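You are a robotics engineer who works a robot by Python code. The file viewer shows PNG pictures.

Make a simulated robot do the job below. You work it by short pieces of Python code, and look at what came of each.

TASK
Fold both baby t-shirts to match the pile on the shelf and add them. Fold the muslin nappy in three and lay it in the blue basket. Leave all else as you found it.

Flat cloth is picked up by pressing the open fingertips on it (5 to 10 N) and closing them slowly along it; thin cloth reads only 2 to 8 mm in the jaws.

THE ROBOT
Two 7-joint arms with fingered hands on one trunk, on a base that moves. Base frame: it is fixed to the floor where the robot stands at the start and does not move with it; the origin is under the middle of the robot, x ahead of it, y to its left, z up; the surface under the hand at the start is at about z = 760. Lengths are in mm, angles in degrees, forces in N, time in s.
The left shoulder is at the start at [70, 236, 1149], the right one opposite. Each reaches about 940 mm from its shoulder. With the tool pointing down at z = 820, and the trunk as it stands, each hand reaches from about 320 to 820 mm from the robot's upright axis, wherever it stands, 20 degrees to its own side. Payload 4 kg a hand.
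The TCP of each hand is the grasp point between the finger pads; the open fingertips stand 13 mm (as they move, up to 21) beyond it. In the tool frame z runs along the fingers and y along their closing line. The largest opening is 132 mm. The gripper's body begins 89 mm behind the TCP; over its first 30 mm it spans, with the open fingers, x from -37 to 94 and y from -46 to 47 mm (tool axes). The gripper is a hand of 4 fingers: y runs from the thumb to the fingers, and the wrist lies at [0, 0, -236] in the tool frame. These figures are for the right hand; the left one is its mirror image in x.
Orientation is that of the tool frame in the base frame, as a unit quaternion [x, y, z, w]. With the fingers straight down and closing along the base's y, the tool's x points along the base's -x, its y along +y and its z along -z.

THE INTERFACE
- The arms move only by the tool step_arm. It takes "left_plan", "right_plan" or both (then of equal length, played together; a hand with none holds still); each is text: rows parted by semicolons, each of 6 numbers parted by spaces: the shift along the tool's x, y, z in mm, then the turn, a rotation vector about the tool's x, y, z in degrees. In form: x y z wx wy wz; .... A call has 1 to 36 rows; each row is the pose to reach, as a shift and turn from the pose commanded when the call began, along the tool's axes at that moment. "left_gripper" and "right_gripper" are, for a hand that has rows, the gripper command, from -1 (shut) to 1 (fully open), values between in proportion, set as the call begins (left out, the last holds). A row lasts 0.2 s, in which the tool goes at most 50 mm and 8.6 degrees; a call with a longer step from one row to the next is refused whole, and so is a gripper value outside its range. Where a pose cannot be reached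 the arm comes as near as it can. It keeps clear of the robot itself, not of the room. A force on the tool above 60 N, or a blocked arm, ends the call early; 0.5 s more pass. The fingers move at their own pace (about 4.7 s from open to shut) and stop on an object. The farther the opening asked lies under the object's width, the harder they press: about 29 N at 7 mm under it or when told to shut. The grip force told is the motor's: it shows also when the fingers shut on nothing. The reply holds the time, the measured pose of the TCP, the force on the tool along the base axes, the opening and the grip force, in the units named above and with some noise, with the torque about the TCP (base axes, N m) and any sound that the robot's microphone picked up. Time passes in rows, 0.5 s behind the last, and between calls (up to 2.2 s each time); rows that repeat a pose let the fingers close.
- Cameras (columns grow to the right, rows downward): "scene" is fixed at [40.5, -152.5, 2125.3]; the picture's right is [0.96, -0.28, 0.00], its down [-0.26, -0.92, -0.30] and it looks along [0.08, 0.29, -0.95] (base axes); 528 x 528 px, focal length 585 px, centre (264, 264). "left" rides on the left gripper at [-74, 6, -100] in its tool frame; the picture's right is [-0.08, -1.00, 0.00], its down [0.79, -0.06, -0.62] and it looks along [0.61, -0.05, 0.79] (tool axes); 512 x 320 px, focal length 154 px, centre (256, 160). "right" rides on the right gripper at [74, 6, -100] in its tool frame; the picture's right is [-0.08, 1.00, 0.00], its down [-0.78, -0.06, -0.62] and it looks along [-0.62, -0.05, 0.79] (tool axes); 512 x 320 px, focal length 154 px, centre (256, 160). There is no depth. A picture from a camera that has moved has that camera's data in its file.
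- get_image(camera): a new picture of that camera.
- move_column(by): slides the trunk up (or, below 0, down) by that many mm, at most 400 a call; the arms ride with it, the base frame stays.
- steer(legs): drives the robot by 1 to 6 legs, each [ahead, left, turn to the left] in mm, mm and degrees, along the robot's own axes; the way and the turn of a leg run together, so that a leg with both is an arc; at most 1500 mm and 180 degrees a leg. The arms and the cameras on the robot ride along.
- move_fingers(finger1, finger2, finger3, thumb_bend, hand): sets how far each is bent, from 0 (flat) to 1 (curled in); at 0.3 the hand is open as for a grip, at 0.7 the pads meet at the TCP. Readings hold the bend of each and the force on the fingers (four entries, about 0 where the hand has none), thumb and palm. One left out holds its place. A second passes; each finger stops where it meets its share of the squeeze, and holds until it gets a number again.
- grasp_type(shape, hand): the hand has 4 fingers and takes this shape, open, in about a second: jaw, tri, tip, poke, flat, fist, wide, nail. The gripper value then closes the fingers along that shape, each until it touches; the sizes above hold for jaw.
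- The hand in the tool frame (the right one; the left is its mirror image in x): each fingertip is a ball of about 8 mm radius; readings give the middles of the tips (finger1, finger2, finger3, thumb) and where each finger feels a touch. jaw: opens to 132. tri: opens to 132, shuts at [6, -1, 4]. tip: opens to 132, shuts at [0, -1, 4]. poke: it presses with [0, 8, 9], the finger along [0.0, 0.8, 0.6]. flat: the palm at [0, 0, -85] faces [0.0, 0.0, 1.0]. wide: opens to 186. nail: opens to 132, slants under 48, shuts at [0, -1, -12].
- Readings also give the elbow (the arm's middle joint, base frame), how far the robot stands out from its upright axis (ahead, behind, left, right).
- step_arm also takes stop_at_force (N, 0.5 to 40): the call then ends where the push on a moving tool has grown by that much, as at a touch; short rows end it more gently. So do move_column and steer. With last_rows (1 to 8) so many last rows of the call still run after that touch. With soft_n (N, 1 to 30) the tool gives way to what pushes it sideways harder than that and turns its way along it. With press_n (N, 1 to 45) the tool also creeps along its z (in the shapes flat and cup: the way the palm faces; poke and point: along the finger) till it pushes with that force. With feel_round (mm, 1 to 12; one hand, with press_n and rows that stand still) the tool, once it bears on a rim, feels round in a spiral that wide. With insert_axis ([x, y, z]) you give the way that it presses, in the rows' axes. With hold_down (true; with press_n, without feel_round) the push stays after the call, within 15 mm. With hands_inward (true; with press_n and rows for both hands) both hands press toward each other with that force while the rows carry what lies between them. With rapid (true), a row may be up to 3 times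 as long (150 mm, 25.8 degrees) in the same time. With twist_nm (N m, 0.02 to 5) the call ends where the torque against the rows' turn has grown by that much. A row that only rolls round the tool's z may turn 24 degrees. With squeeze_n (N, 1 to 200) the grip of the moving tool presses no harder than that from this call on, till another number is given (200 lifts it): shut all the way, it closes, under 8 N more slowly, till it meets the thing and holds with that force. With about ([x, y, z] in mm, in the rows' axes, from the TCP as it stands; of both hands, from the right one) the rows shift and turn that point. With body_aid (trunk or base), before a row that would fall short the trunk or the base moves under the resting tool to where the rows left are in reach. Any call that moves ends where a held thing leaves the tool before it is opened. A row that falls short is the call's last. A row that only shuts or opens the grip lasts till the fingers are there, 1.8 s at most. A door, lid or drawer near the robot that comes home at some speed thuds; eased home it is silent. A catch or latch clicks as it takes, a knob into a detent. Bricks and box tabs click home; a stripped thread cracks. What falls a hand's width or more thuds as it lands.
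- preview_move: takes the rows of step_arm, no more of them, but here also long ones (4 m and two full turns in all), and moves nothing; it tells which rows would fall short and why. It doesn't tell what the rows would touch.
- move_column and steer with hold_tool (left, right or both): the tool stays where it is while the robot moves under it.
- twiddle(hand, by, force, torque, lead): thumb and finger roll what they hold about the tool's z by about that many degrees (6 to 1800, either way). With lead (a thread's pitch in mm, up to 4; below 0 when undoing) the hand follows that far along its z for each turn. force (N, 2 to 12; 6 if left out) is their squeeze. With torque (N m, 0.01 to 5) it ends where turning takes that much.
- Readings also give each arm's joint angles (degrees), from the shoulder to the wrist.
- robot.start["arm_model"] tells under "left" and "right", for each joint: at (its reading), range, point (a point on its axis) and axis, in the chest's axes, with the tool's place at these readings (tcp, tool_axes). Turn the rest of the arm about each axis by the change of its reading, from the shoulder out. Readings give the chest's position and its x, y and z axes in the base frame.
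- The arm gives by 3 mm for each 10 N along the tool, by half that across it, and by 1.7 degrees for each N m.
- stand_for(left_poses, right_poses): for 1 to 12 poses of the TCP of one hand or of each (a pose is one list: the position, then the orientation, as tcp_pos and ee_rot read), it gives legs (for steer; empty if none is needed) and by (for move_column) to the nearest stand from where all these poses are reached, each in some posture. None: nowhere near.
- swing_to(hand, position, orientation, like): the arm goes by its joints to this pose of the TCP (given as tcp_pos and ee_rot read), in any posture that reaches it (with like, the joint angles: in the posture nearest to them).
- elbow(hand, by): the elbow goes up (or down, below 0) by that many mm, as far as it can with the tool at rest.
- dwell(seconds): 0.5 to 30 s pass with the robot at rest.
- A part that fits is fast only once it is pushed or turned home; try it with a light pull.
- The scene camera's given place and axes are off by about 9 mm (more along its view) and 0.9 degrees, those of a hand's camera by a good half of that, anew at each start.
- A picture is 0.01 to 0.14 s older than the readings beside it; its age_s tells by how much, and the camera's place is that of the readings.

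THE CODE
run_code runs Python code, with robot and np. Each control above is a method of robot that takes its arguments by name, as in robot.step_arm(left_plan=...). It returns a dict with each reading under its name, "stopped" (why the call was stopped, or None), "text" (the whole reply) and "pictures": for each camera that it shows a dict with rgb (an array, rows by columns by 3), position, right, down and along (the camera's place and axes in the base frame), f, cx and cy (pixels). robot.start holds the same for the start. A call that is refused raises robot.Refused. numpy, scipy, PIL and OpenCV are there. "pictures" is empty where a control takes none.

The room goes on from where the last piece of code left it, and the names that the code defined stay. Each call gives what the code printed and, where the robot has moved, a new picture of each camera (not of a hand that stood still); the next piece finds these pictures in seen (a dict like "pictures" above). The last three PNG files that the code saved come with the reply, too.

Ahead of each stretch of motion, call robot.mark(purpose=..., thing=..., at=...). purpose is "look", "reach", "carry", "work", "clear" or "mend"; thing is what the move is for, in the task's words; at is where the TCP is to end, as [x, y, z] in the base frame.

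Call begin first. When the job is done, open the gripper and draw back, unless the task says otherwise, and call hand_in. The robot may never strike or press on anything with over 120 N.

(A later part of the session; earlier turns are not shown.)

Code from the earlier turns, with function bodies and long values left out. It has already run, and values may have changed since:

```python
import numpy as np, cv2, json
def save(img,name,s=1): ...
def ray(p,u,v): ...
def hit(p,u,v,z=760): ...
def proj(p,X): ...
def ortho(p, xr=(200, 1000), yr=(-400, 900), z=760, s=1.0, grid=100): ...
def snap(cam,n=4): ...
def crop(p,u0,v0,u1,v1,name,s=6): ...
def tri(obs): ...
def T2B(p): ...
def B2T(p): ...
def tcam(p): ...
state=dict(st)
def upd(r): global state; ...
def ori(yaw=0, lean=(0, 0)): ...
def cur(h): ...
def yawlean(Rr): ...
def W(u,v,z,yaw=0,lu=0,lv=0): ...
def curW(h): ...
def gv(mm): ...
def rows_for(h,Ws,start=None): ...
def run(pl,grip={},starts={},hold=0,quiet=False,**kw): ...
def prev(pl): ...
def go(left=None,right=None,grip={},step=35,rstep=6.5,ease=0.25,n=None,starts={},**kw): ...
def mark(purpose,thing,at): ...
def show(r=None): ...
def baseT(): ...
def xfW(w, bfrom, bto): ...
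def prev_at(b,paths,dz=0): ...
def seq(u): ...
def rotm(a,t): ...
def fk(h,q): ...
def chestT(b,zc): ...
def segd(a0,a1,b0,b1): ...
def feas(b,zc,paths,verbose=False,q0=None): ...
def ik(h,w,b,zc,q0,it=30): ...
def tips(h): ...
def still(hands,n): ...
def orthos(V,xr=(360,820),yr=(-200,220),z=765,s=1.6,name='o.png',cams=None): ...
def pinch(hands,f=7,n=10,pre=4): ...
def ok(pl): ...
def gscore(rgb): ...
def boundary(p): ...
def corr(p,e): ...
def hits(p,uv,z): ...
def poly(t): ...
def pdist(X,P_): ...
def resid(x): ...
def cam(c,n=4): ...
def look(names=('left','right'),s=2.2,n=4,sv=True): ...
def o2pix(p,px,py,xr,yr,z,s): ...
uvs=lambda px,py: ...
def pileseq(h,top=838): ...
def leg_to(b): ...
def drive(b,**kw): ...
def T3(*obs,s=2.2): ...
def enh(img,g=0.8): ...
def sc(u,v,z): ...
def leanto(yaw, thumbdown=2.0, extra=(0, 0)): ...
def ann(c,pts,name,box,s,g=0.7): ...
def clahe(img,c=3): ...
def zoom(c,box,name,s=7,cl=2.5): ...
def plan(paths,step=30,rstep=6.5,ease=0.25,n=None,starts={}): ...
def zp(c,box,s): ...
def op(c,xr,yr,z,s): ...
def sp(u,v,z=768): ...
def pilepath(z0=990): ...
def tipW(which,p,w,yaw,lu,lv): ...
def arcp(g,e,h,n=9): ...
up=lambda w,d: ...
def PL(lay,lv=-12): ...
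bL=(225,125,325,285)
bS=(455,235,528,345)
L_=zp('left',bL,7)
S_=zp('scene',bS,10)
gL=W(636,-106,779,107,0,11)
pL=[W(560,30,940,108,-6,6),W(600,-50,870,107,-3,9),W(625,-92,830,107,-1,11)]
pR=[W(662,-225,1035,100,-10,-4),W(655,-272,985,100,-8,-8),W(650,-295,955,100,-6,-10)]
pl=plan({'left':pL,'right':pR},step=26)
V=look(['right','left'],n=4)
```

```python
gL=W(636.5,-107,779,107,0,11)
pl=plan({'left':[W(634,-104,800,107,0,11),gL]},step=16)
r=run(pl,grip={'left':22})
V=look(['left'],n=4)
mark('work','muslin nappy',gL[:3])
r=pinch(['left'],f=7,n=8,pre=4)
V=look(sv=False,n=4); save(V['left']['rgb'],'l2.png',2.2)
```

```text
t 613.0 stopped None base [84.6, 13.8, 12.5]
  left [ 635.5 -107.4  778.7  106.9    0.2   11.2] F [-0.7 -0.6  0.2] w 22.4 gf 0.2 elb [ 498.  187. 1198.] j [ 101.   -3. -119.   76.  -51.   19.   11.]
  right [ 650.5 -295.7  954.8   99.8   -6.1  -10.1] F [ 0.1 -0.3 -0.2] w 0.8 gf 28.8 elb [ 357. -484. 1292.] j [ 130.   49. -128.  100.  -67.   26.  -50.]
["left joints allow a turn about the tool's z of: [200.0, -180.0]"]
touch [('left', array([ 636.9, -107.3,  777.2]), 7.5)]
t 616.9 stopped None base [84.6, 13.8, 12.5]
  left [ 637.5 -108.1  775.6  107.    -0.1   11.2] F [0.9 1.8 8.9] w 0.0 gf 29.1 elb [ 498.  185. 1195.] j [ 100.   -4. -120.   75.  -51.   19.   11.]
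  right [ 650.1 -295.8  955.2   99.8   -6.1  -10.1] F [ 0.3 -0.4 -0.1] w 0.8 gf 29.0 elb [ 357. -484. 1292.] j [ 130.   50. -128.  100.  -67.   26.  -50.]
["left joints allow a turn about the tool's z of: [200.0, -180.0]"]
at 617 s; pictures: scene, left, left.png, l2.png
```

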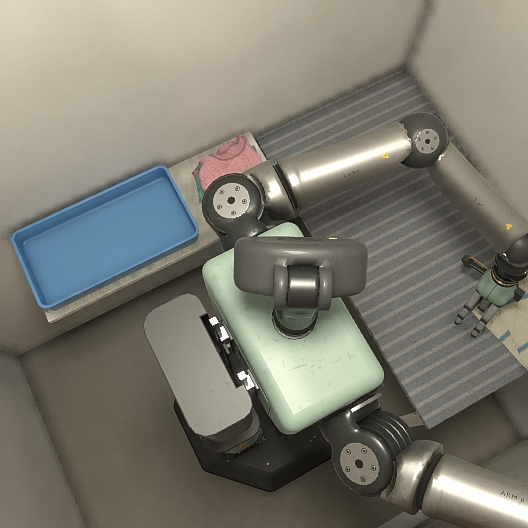

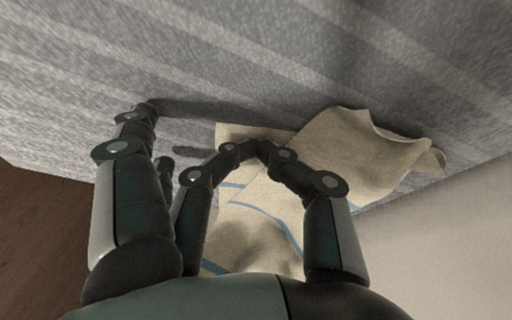

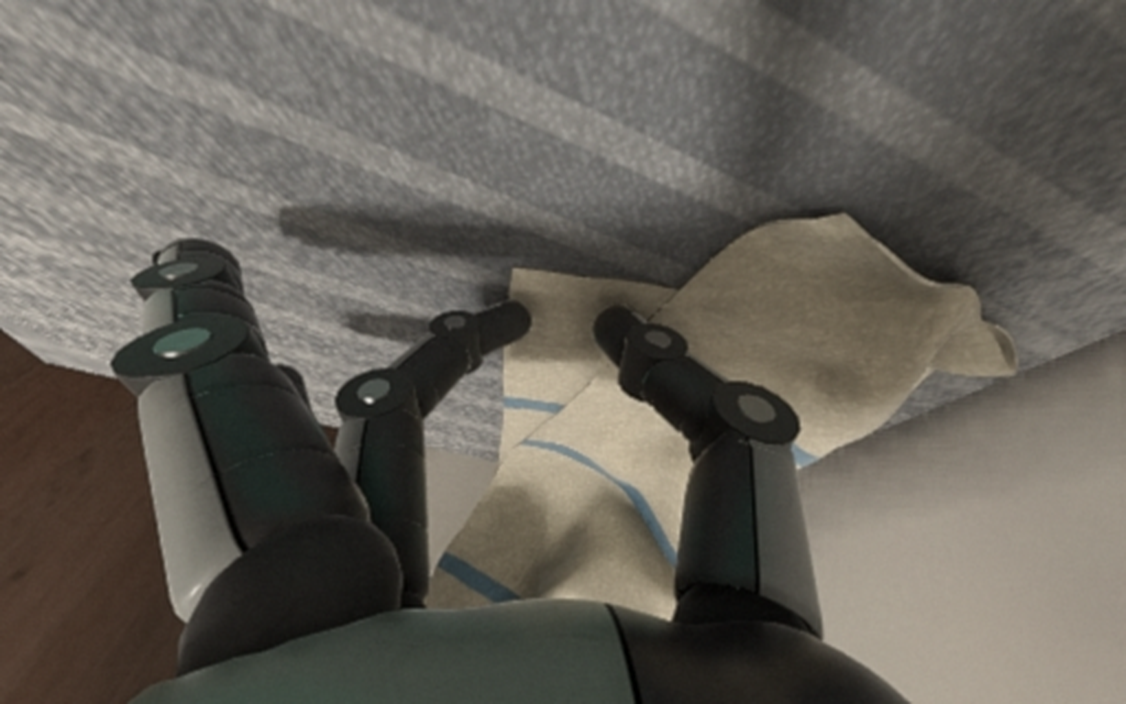

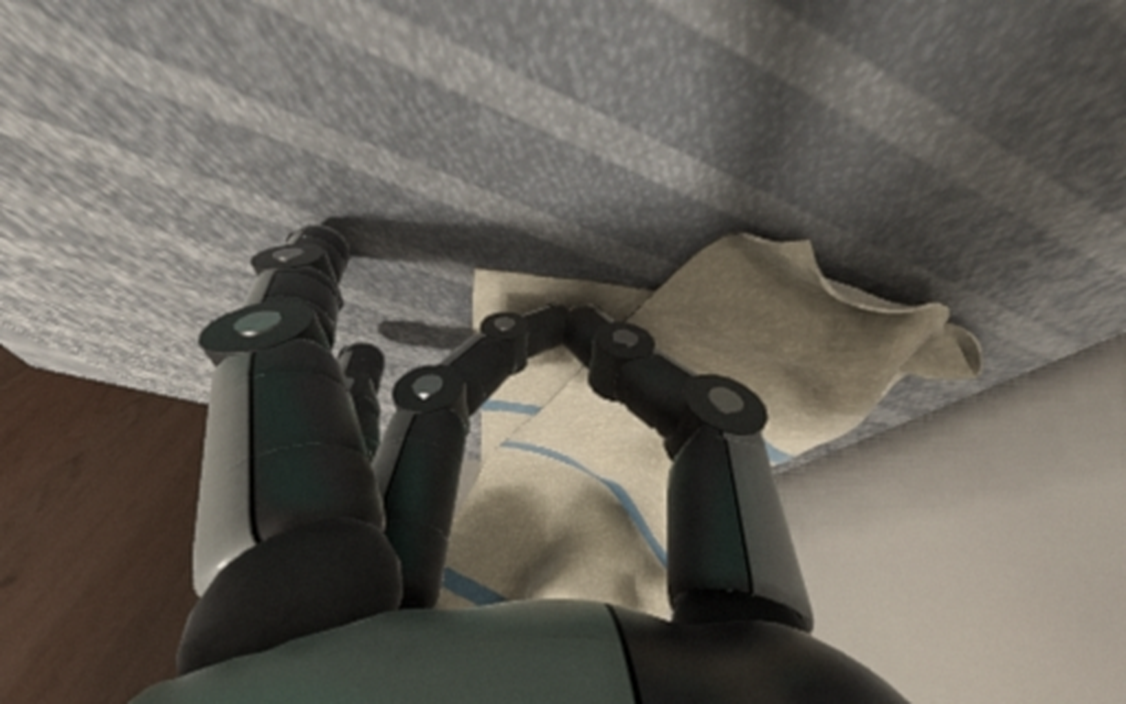

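```python
for x,y in [(476,269),(560,278),(655,290),(585,370)]: print(hit(V['left'],x/2.2,y/2.2,765))
gL=W(623,-110,779,106,1.5,1.5)
print(feas(baseT(),1148.5,{'left':[gL],'right':[curW('right')]},verbose=True))
mark('mend','muslin nappy',gL[:3])
pl=plan({'left':[W(636,-108,795,107,0,9)]},n=2); r=run(pl,quiet=True)
pl=plan({'left':[W(627,-110,802,106,1,3),W(623,-110,795,106,1.5,1.5),gL]},n=7)
if ok(pl): r=run(pl,grip={'left':24})
V=look(['left'],n=4)
```

```text
[ 601.4 -101.8  765. ]
[629.  -93.6 765. ]
[660.8 -85.  765. ]
[ 657.  -136.7  765. ]
0 left [  99.  -13. -118.   64.  -65.   22.    5.] err 0.0 0.0 marg 10.0 j 2 elb [ 484.  130. 1185.] wr [ 629. -104. 1015.]
0 right [ 129.   49. -128.   99.  -67.   26.  -51.] err 0.0 0.0 marg 17.0 j 5 elb [ 360. -484. 1290.] wr [ 625. -337. 1187.]
   arm dist 211
(np.float64(0.0), 10, 211)
t 619.8 stopped None base [84.6, 13.8, 12.5]
  left [ 623.2 -109.1  778.5  106.     1.7    1.4] F [-0.6 -0.3 -0.1] w 24.3 gf 0.1 elb [ 485.  132. 1202.] j [ 102.  -13. -122.   68.  -59.   25.   10.]
  right [ 650.  -296.   955.    99.8   -6.1  -10.1] F [ 0.3 -0.3 -0.3] w 0.8 gf 29.2 elb [ 357. -484. 1292.] j [ 130.   49. -128.  100.  -67.   26.  -50.]
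["left joints allow a turn about the tool's z of: [110.0, -180.0]"]
at 620 s; pictures: scene, left, left.png
```

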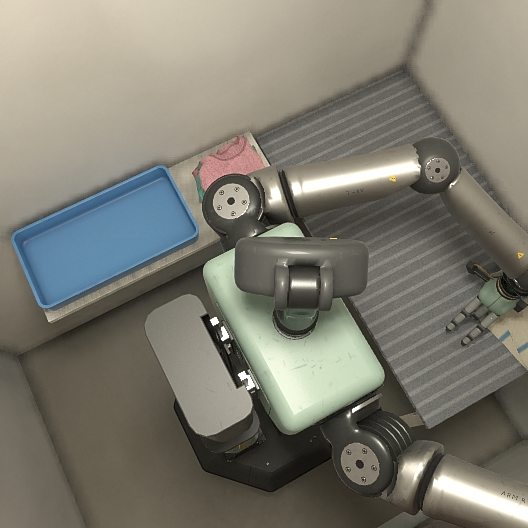

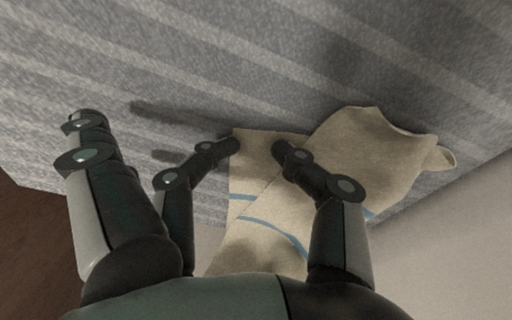

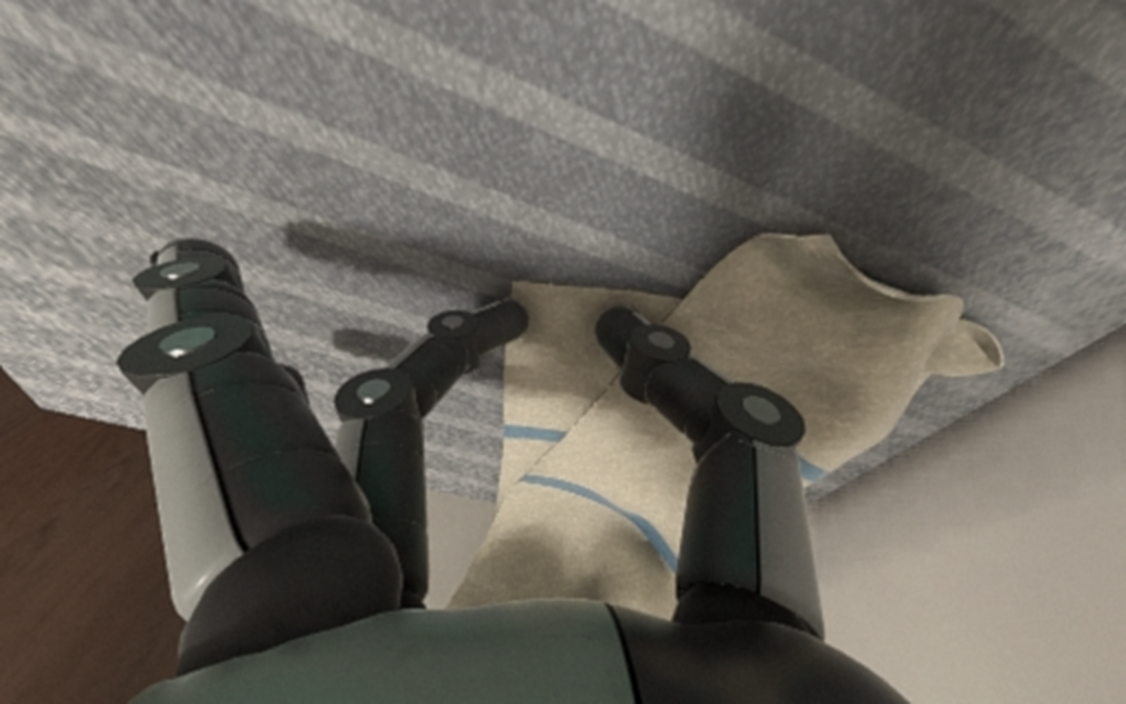

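```python
pl=plan({'left':[W(628.5,-109,777.5,106,1.2,1.2)]},n=1); r=run(pl,quiet=True)
r=upd(robot.step_arm(**still(['left'],3),press_n=8)); print(curW('left'),state['left_force'],state['left_finger forces'],tips('left'))
r=upd(robot.step_arm(**still(['left'],8),press_n=8,left_gripper=-1)); show(r)
V=look(['left'],n=4)
```

```text
[ 629.6 -109.3  776.1  106.     0.8    1.2] [-0.1, 0.2, 9.0] [0.1, 0.0, 0.0, 0.1, 0.0, 0.0] [[ 524.7 -116.3  790.2]
 [ 610.5 -114.6  770.8]
 [ 537.5 -159.1  790.2]
 [ 649.6 -103.5  772.4]]
t 624.8 stopped None base [84.6, 13.8, 12.5]
  left [ 631.  -109.1  775.4  106.     0.5    1.1] F [2.2 0.3 7.5] w 6.6 gf 28.7 elb [ 484.  128. 1199.] j [ 102.  -14. -123.   67.  -59.   25.   10.]
  right [ 649.9 -295.8  955.1   99.8   -6.1  -10.1] F [ 0.2 -0.5  0. ] w 0.8 gf 29.3 elb [ 357. -484. 1292.] j [ 130.   49. -128.  100.  -67.   26.  -50.]
["left joints allow a turn about the tool's z of: [100.0, -180.0]"]
at 625 s; pictures: scene, left, left.png
```

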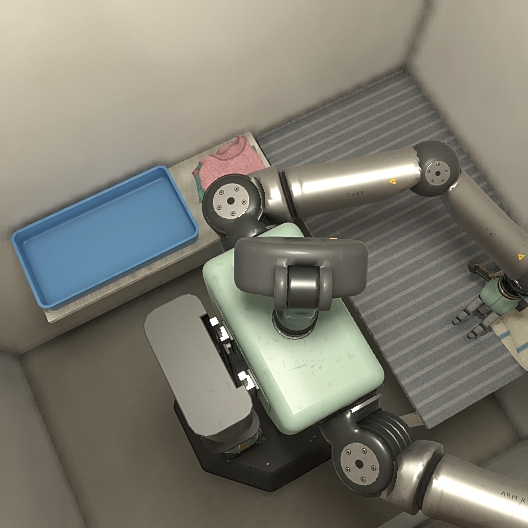

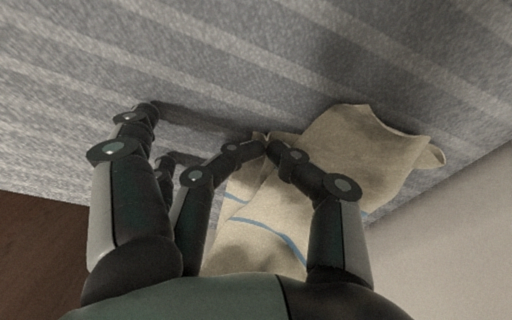

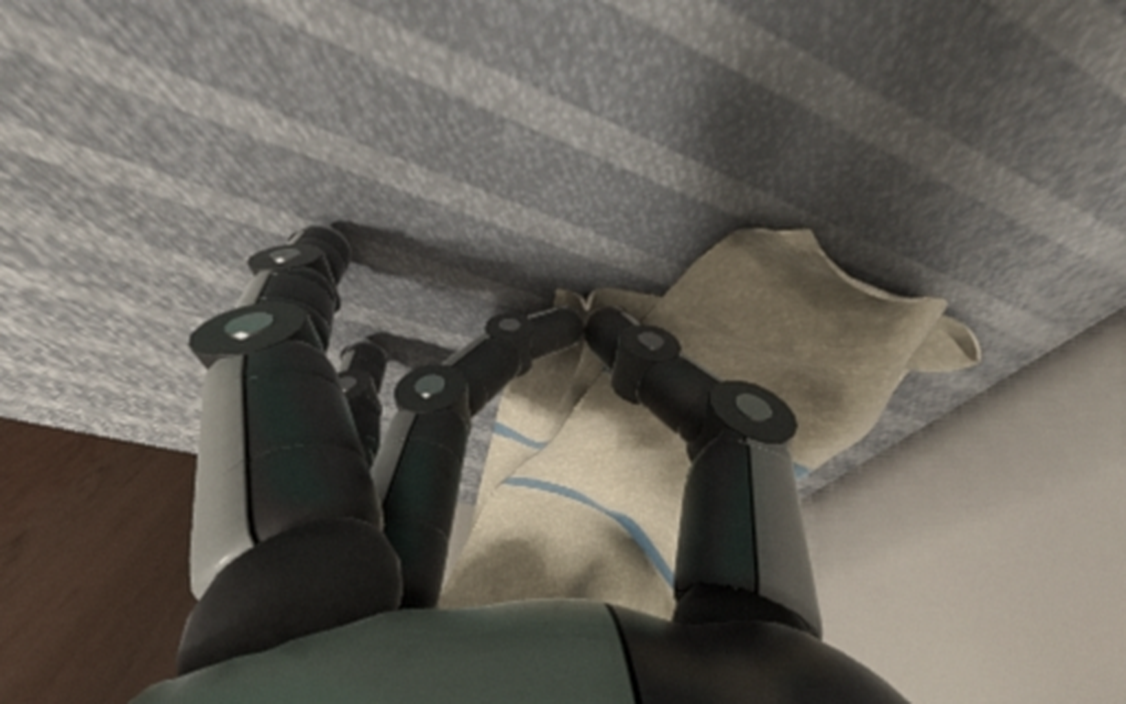

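```python
mark('work','muslin nappy',(540,200,1020))
pL=[W(622,-100,810,105,1,3),W(585,-20,900,100,0,5),W(550,110,985,94,0,6),W(540,200,1020,90,0,6)]
pR=[W(646,-290,965,99,-5,-10),W(620,-255,995,96,-4,-9),W(580,-190,1015,93,-2,-8),W(560,-160,1020,90,0,-7)]
print(feas(baseT(),1148.5,{'left':pL,'right':pR}))
pl=plan({'left':pL,'right':pR},step=26)
if ok(pl): r=run(pl)
V=look(['left','right','scene'],n=4)
```

```text
(np.float64(0.0), 14, 219)
t 629.7 stopped None base [84.6, 13.8, 12.5]
  left [ 539.9  201.6 1015.7   89.7    0.5    6. ] F [-0.6 -3.6 -0.6] w 6.6 gf 28.8 elb [ 343.  455. 1344.] j [ 140.   44. -120.  118.  -73.   35.  -18.]
  right [ 559.4 -158.6 1019.6   90.2   -0.1   -7. ] F [-0.   3.2  0.2] w 1.0 gf 28.4 elb [ 373. -428. 1345.] j [ 135.   38. -116.  114.  -72.   35.  -14.]
["left joints allow a turn about the tool's z of: [160.0, -190.0]", "right joints allow a turn about the tool's z of: [190.0, -160.0]"]
at 630 s; pictures: scene, right, left, left.png, right.png, scene.png
```

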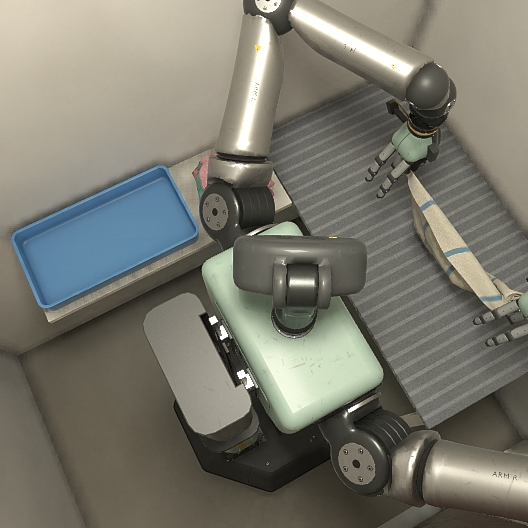

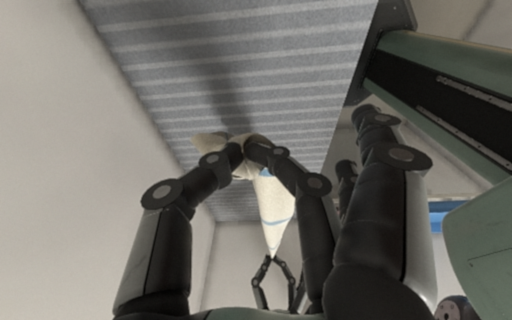

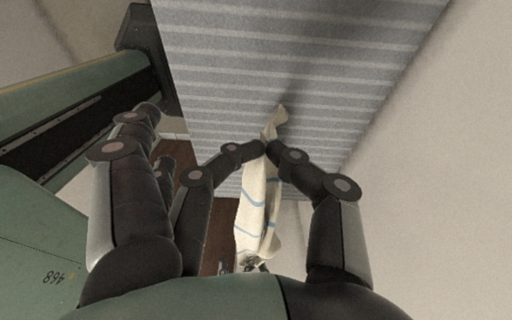

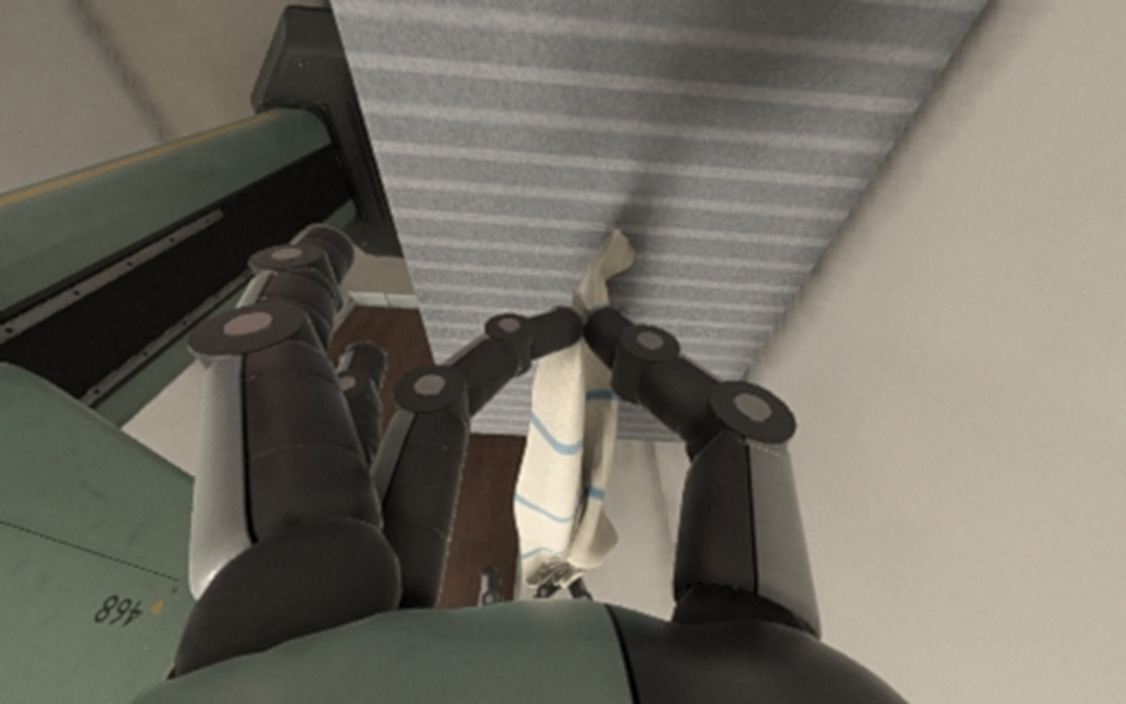

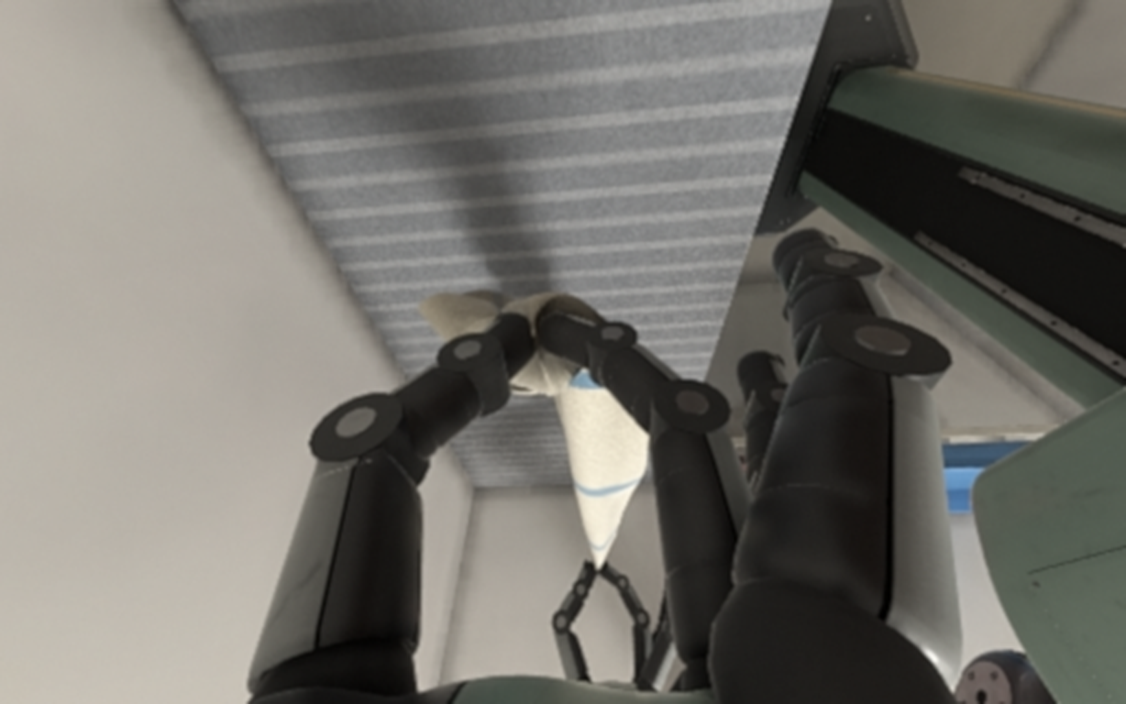

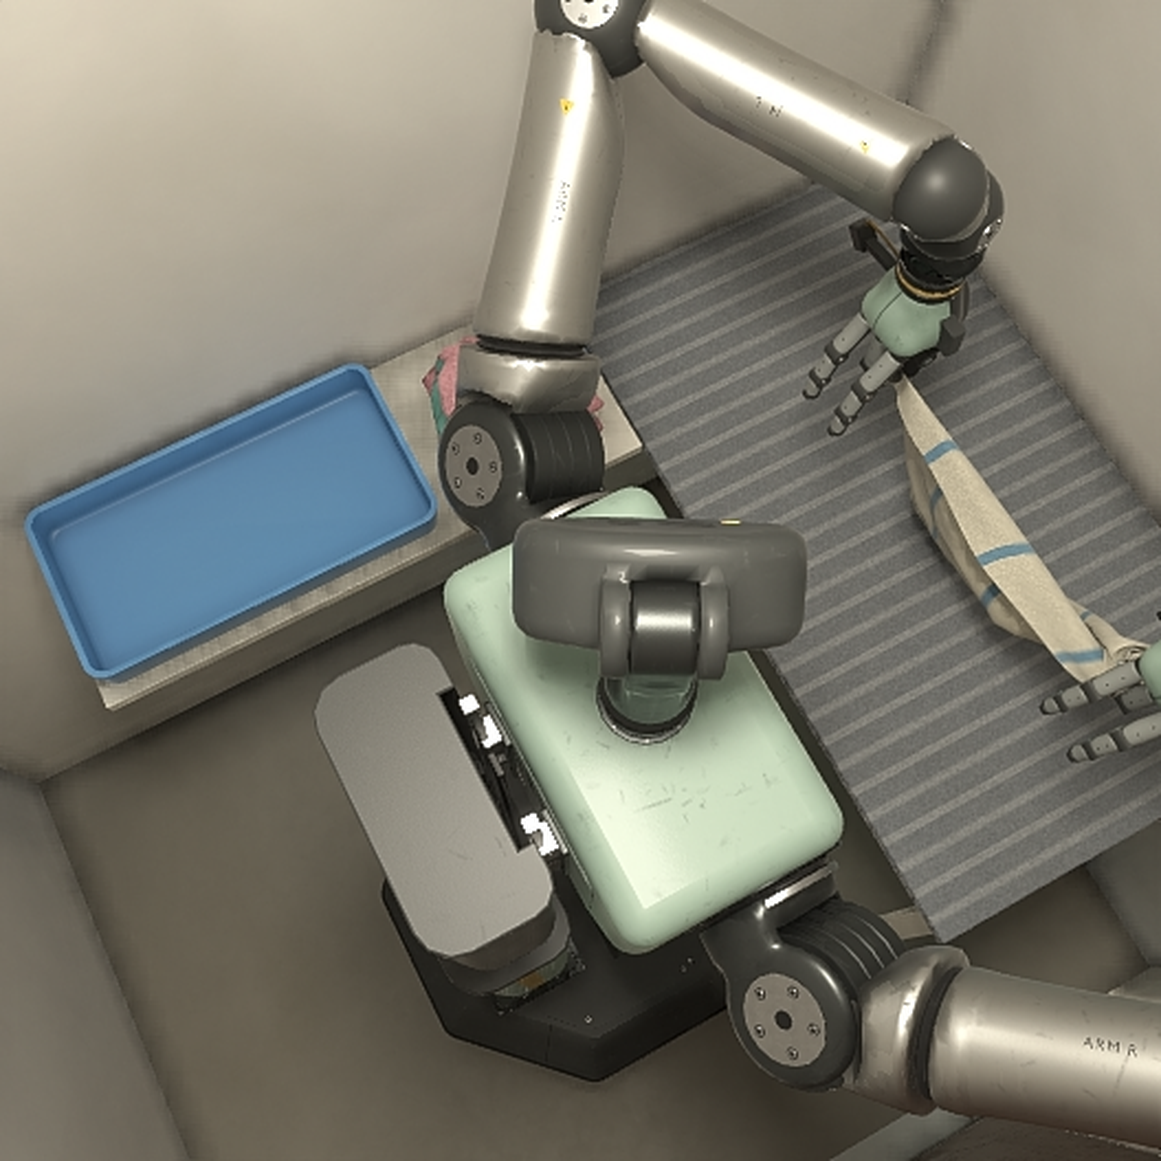

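```python
V=look(sv=False,n=10)
bL=(220,95,305,280); bS=(395,160,528,350); bR=(180,120,310,270)
zoom('left',bL,'b.png',6,2); zoom('scene',bS,'c.png',6,2); zoom('right',bR,'a.png',7,2)
```

```text
at 631 s; pictures: b.png, c.png, a.png
```

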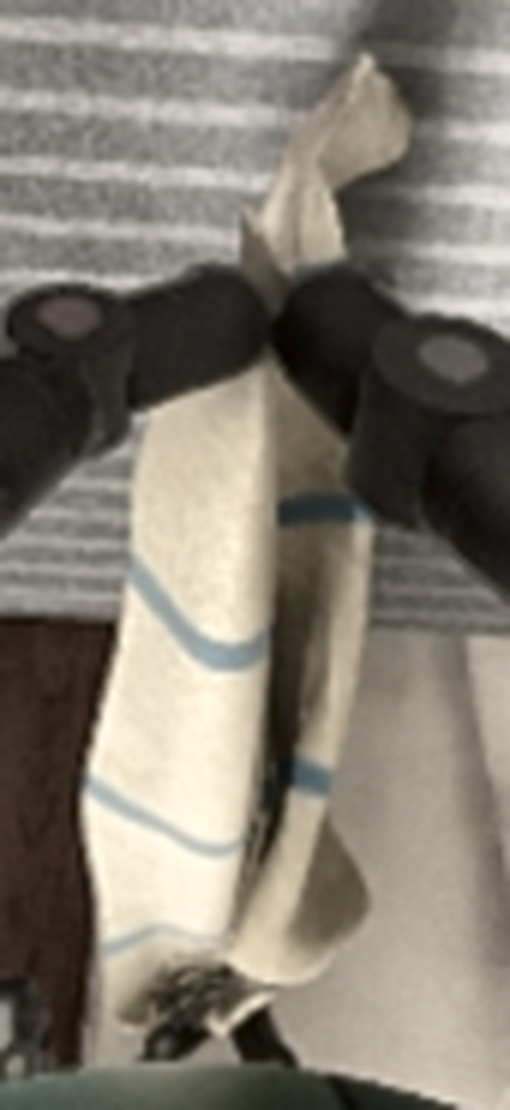

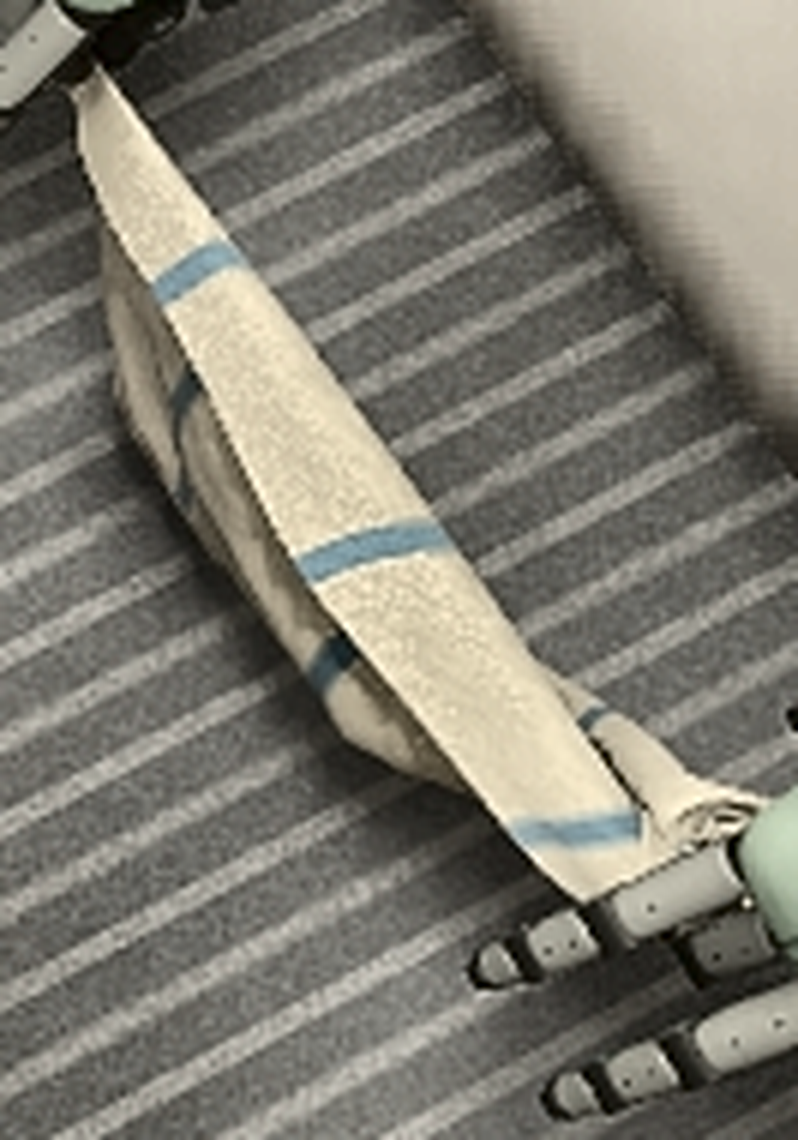

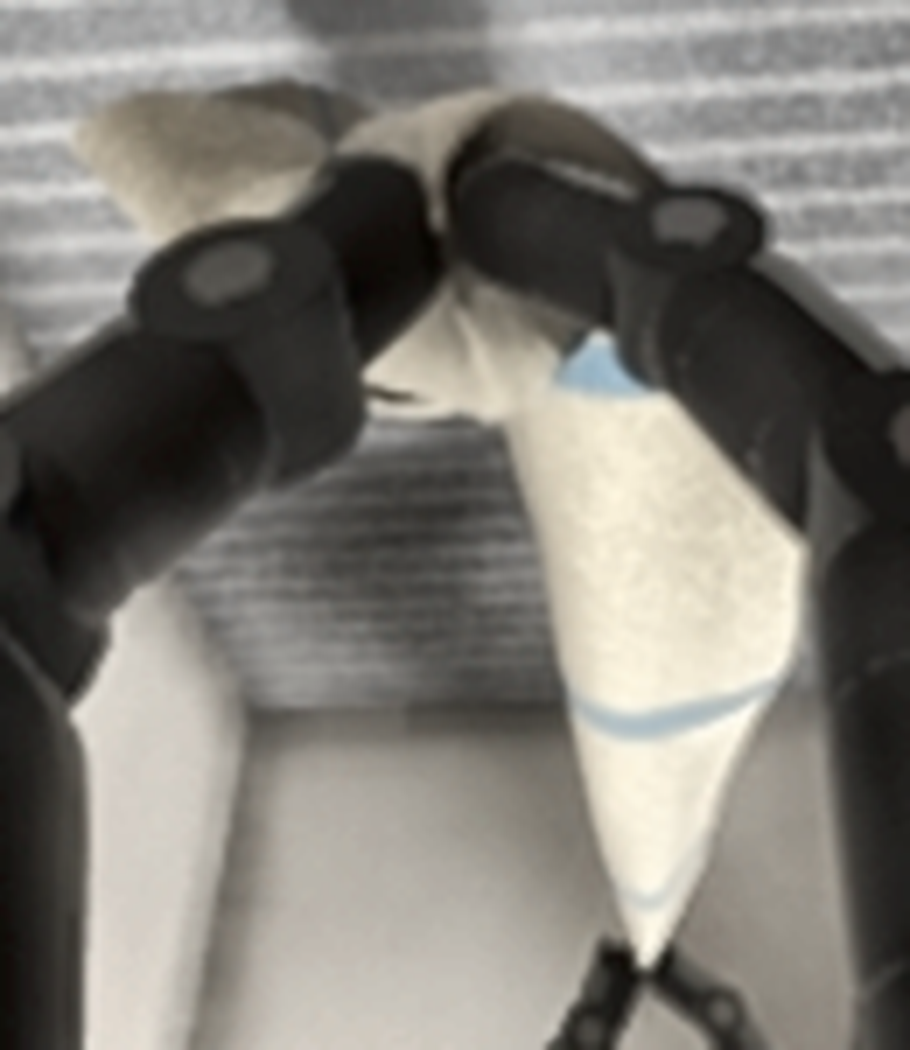

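```python
mark('work','muslin nappy',(490,185,800))
lay=[(620,1035,-3),(685,1035,-6),(660,985,-5),(590,900,-2),(520,830,2),(485,800,4)]
pL=[W(u-5,188,z,90,l,4) for u,z,l in lay]; pR=[W(u+5,-158,z,90,l,-4) for u,z,l in lay]
print(feas(baseT(),1148.5,{'left':pL,'right':pR}))
pl=plan({'left':pL,'right':pR},step=28)
if ok(pl): r=run(pl)
V=look(['left','right'],n=4)
orthos(V,(350,820),(-290,290),768,1.9,'o1.png',['scene'])
```

```text
(np.float64(0.0), 17, 359)
t 635.9 stopped None base [84.6, 13.7, 12.5]
  left [480.  186.9 800.3  90.2   4.2   4.4] F [-0.2 -1.6 -0.4] w 6.6 gf 28.6 elb [ 413.  452. 1236.] j [ 113.   43. -126.  128.  -61.    6.  -10.]
  right [ 490.2 -159.8  799.5   90.     4.3   -3.9] F [0.1 0.6 0.1] w 1.0 gf 29.0 elb [ 437. -423. 1245.] j [ 113.   36. -126.  125.  -58.    7.   -6.]
["left joints allow a turn about the tool's z of: [160.0, -180.0]", "right joints allow a turn about the tool's z of: [180.0, -170.0]"]
at 636 s; pictures: scene, right, left, left.png, right.png, o1.png
```

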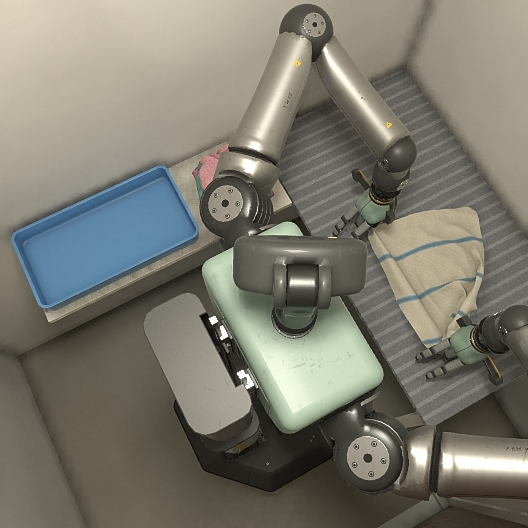

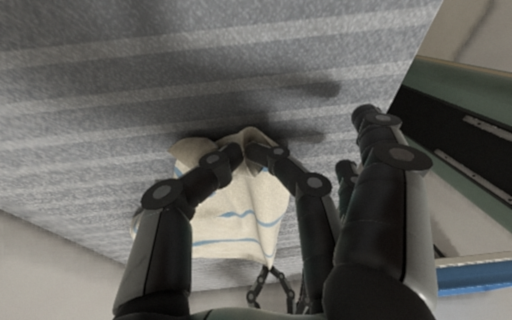

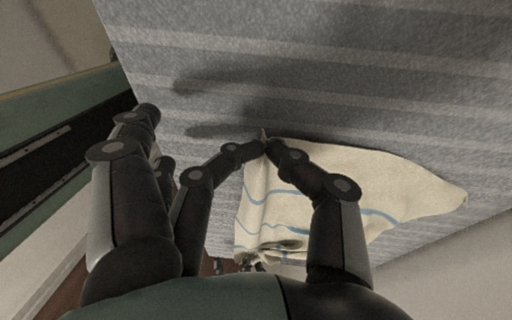

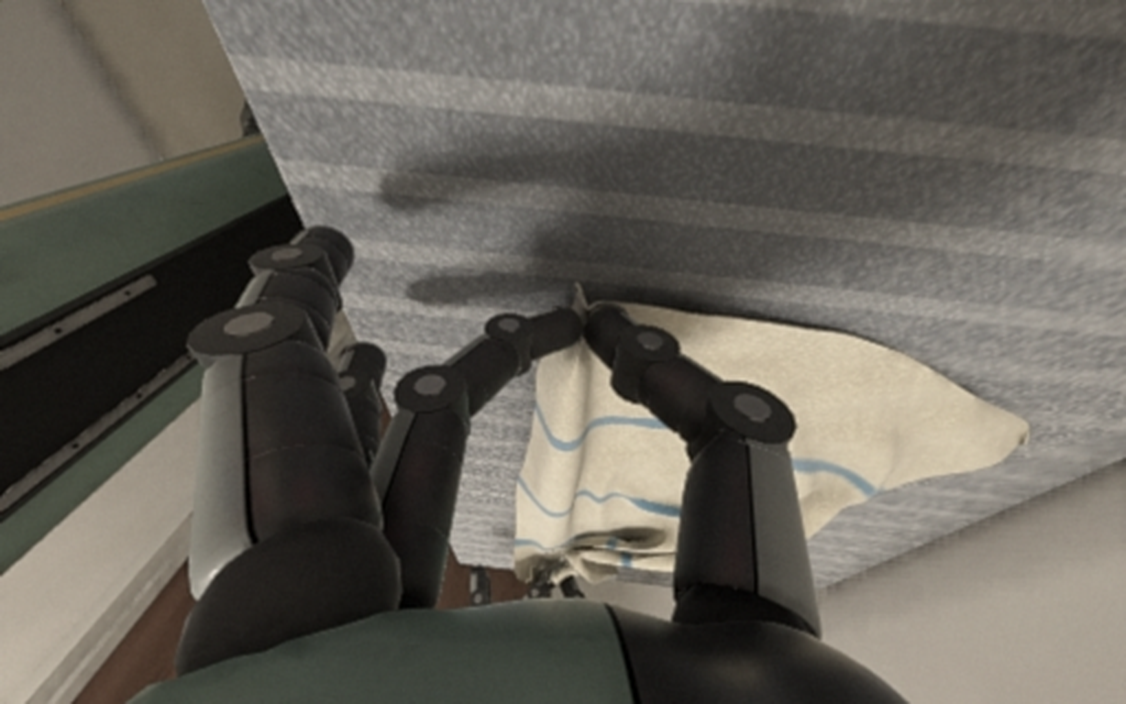

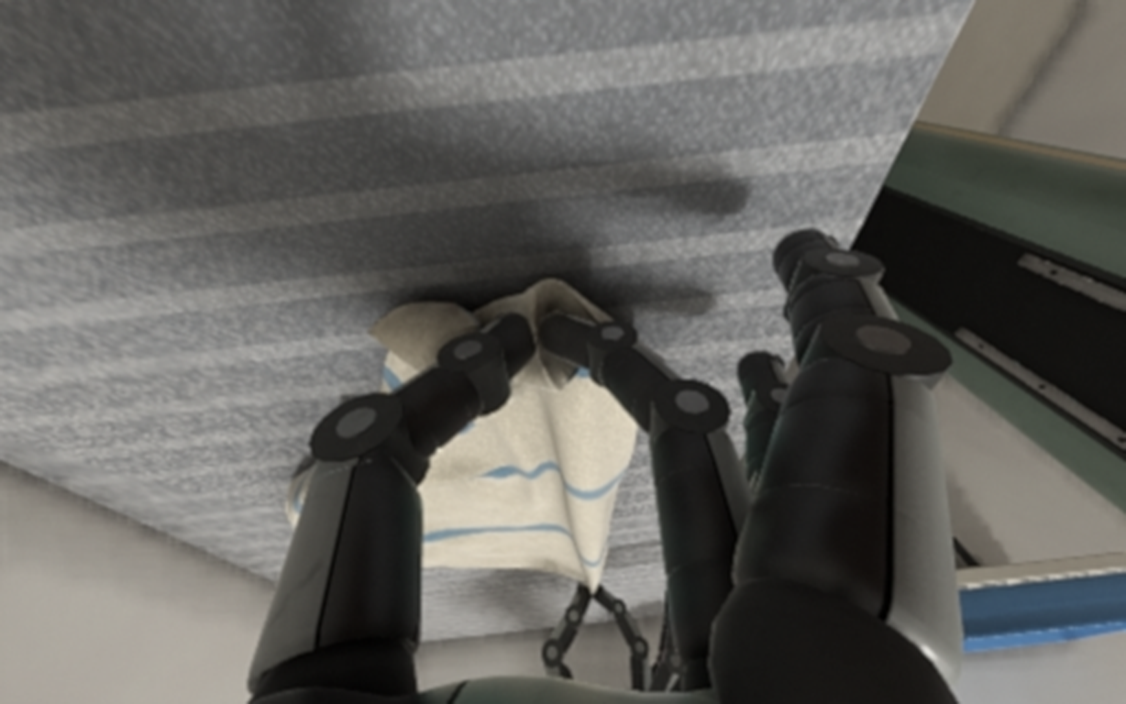

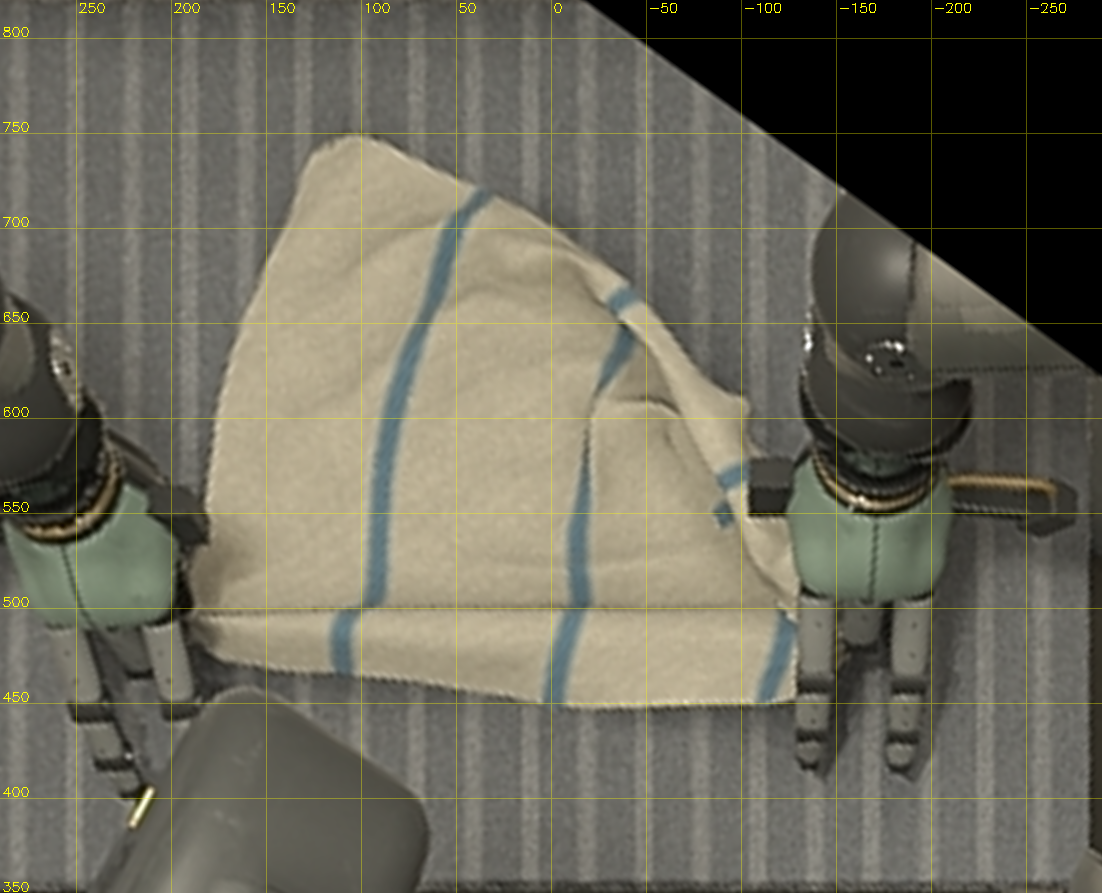

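```python
mark('work','muslin nappy',(428,135,800))
pl=plan({'left':[W(428,135,798,86,6,4)],'right':[W(445,-205,800,90,6,-4)]},step=14)
if ok(pl): r=run(pl,quiet=True)
mark('reach','muslin nappy',(680,80,779))
pR=[W(446,-208,815,92,5,-4),W(470,-195,860,100,3,-4),W(580,-60,875,130,0,-4),W(655,35,850,150,0,-3)]
pl=plan({'right':pR},step=28)
pl={h:np.vstack([[curW(h)]*3,p]) for h,p in pl.items()}
print(feas(baseT(),1148.5,{'left':[curW('left')]*5,'right':pR+[W(680,80,779,153,0,0)]}))
if ok(pl): r=run(pl,grip={'right':28})
V=look(['left','right'],n=4)
orthos(V,(350,820),(-290,290),768,1.9,'o1.png',['scene'])
```

```text
(np.float64(0.0), 7, 215)
t 643.8 stopped None base [84.6, 13.7, 12.5]
  left [428.3 135.8 797.4  85.8   5.8   3.9] F [ 0.1 -0.6  0.2] w 6.6 gf 29.1 elb [ 445.  410. 1234.] j [ 110.   35. -122.  134.  -60.    3.    0.]
  right [654.9  36.3 849.  150.3  -0.1  -2.4] F [ 0.3 -0.3  0.1] w 28.2 gf 0.0 elb [ 487. -203. 1258.] j [ 111.   -1. -122.   78.  -60.   27.  -69.]
["right joints allow a turn about the tool's z of: [250.0, -120.0]"]
at 644 s; pictures: scene, right, left, left.png, right.png, o1.png
```

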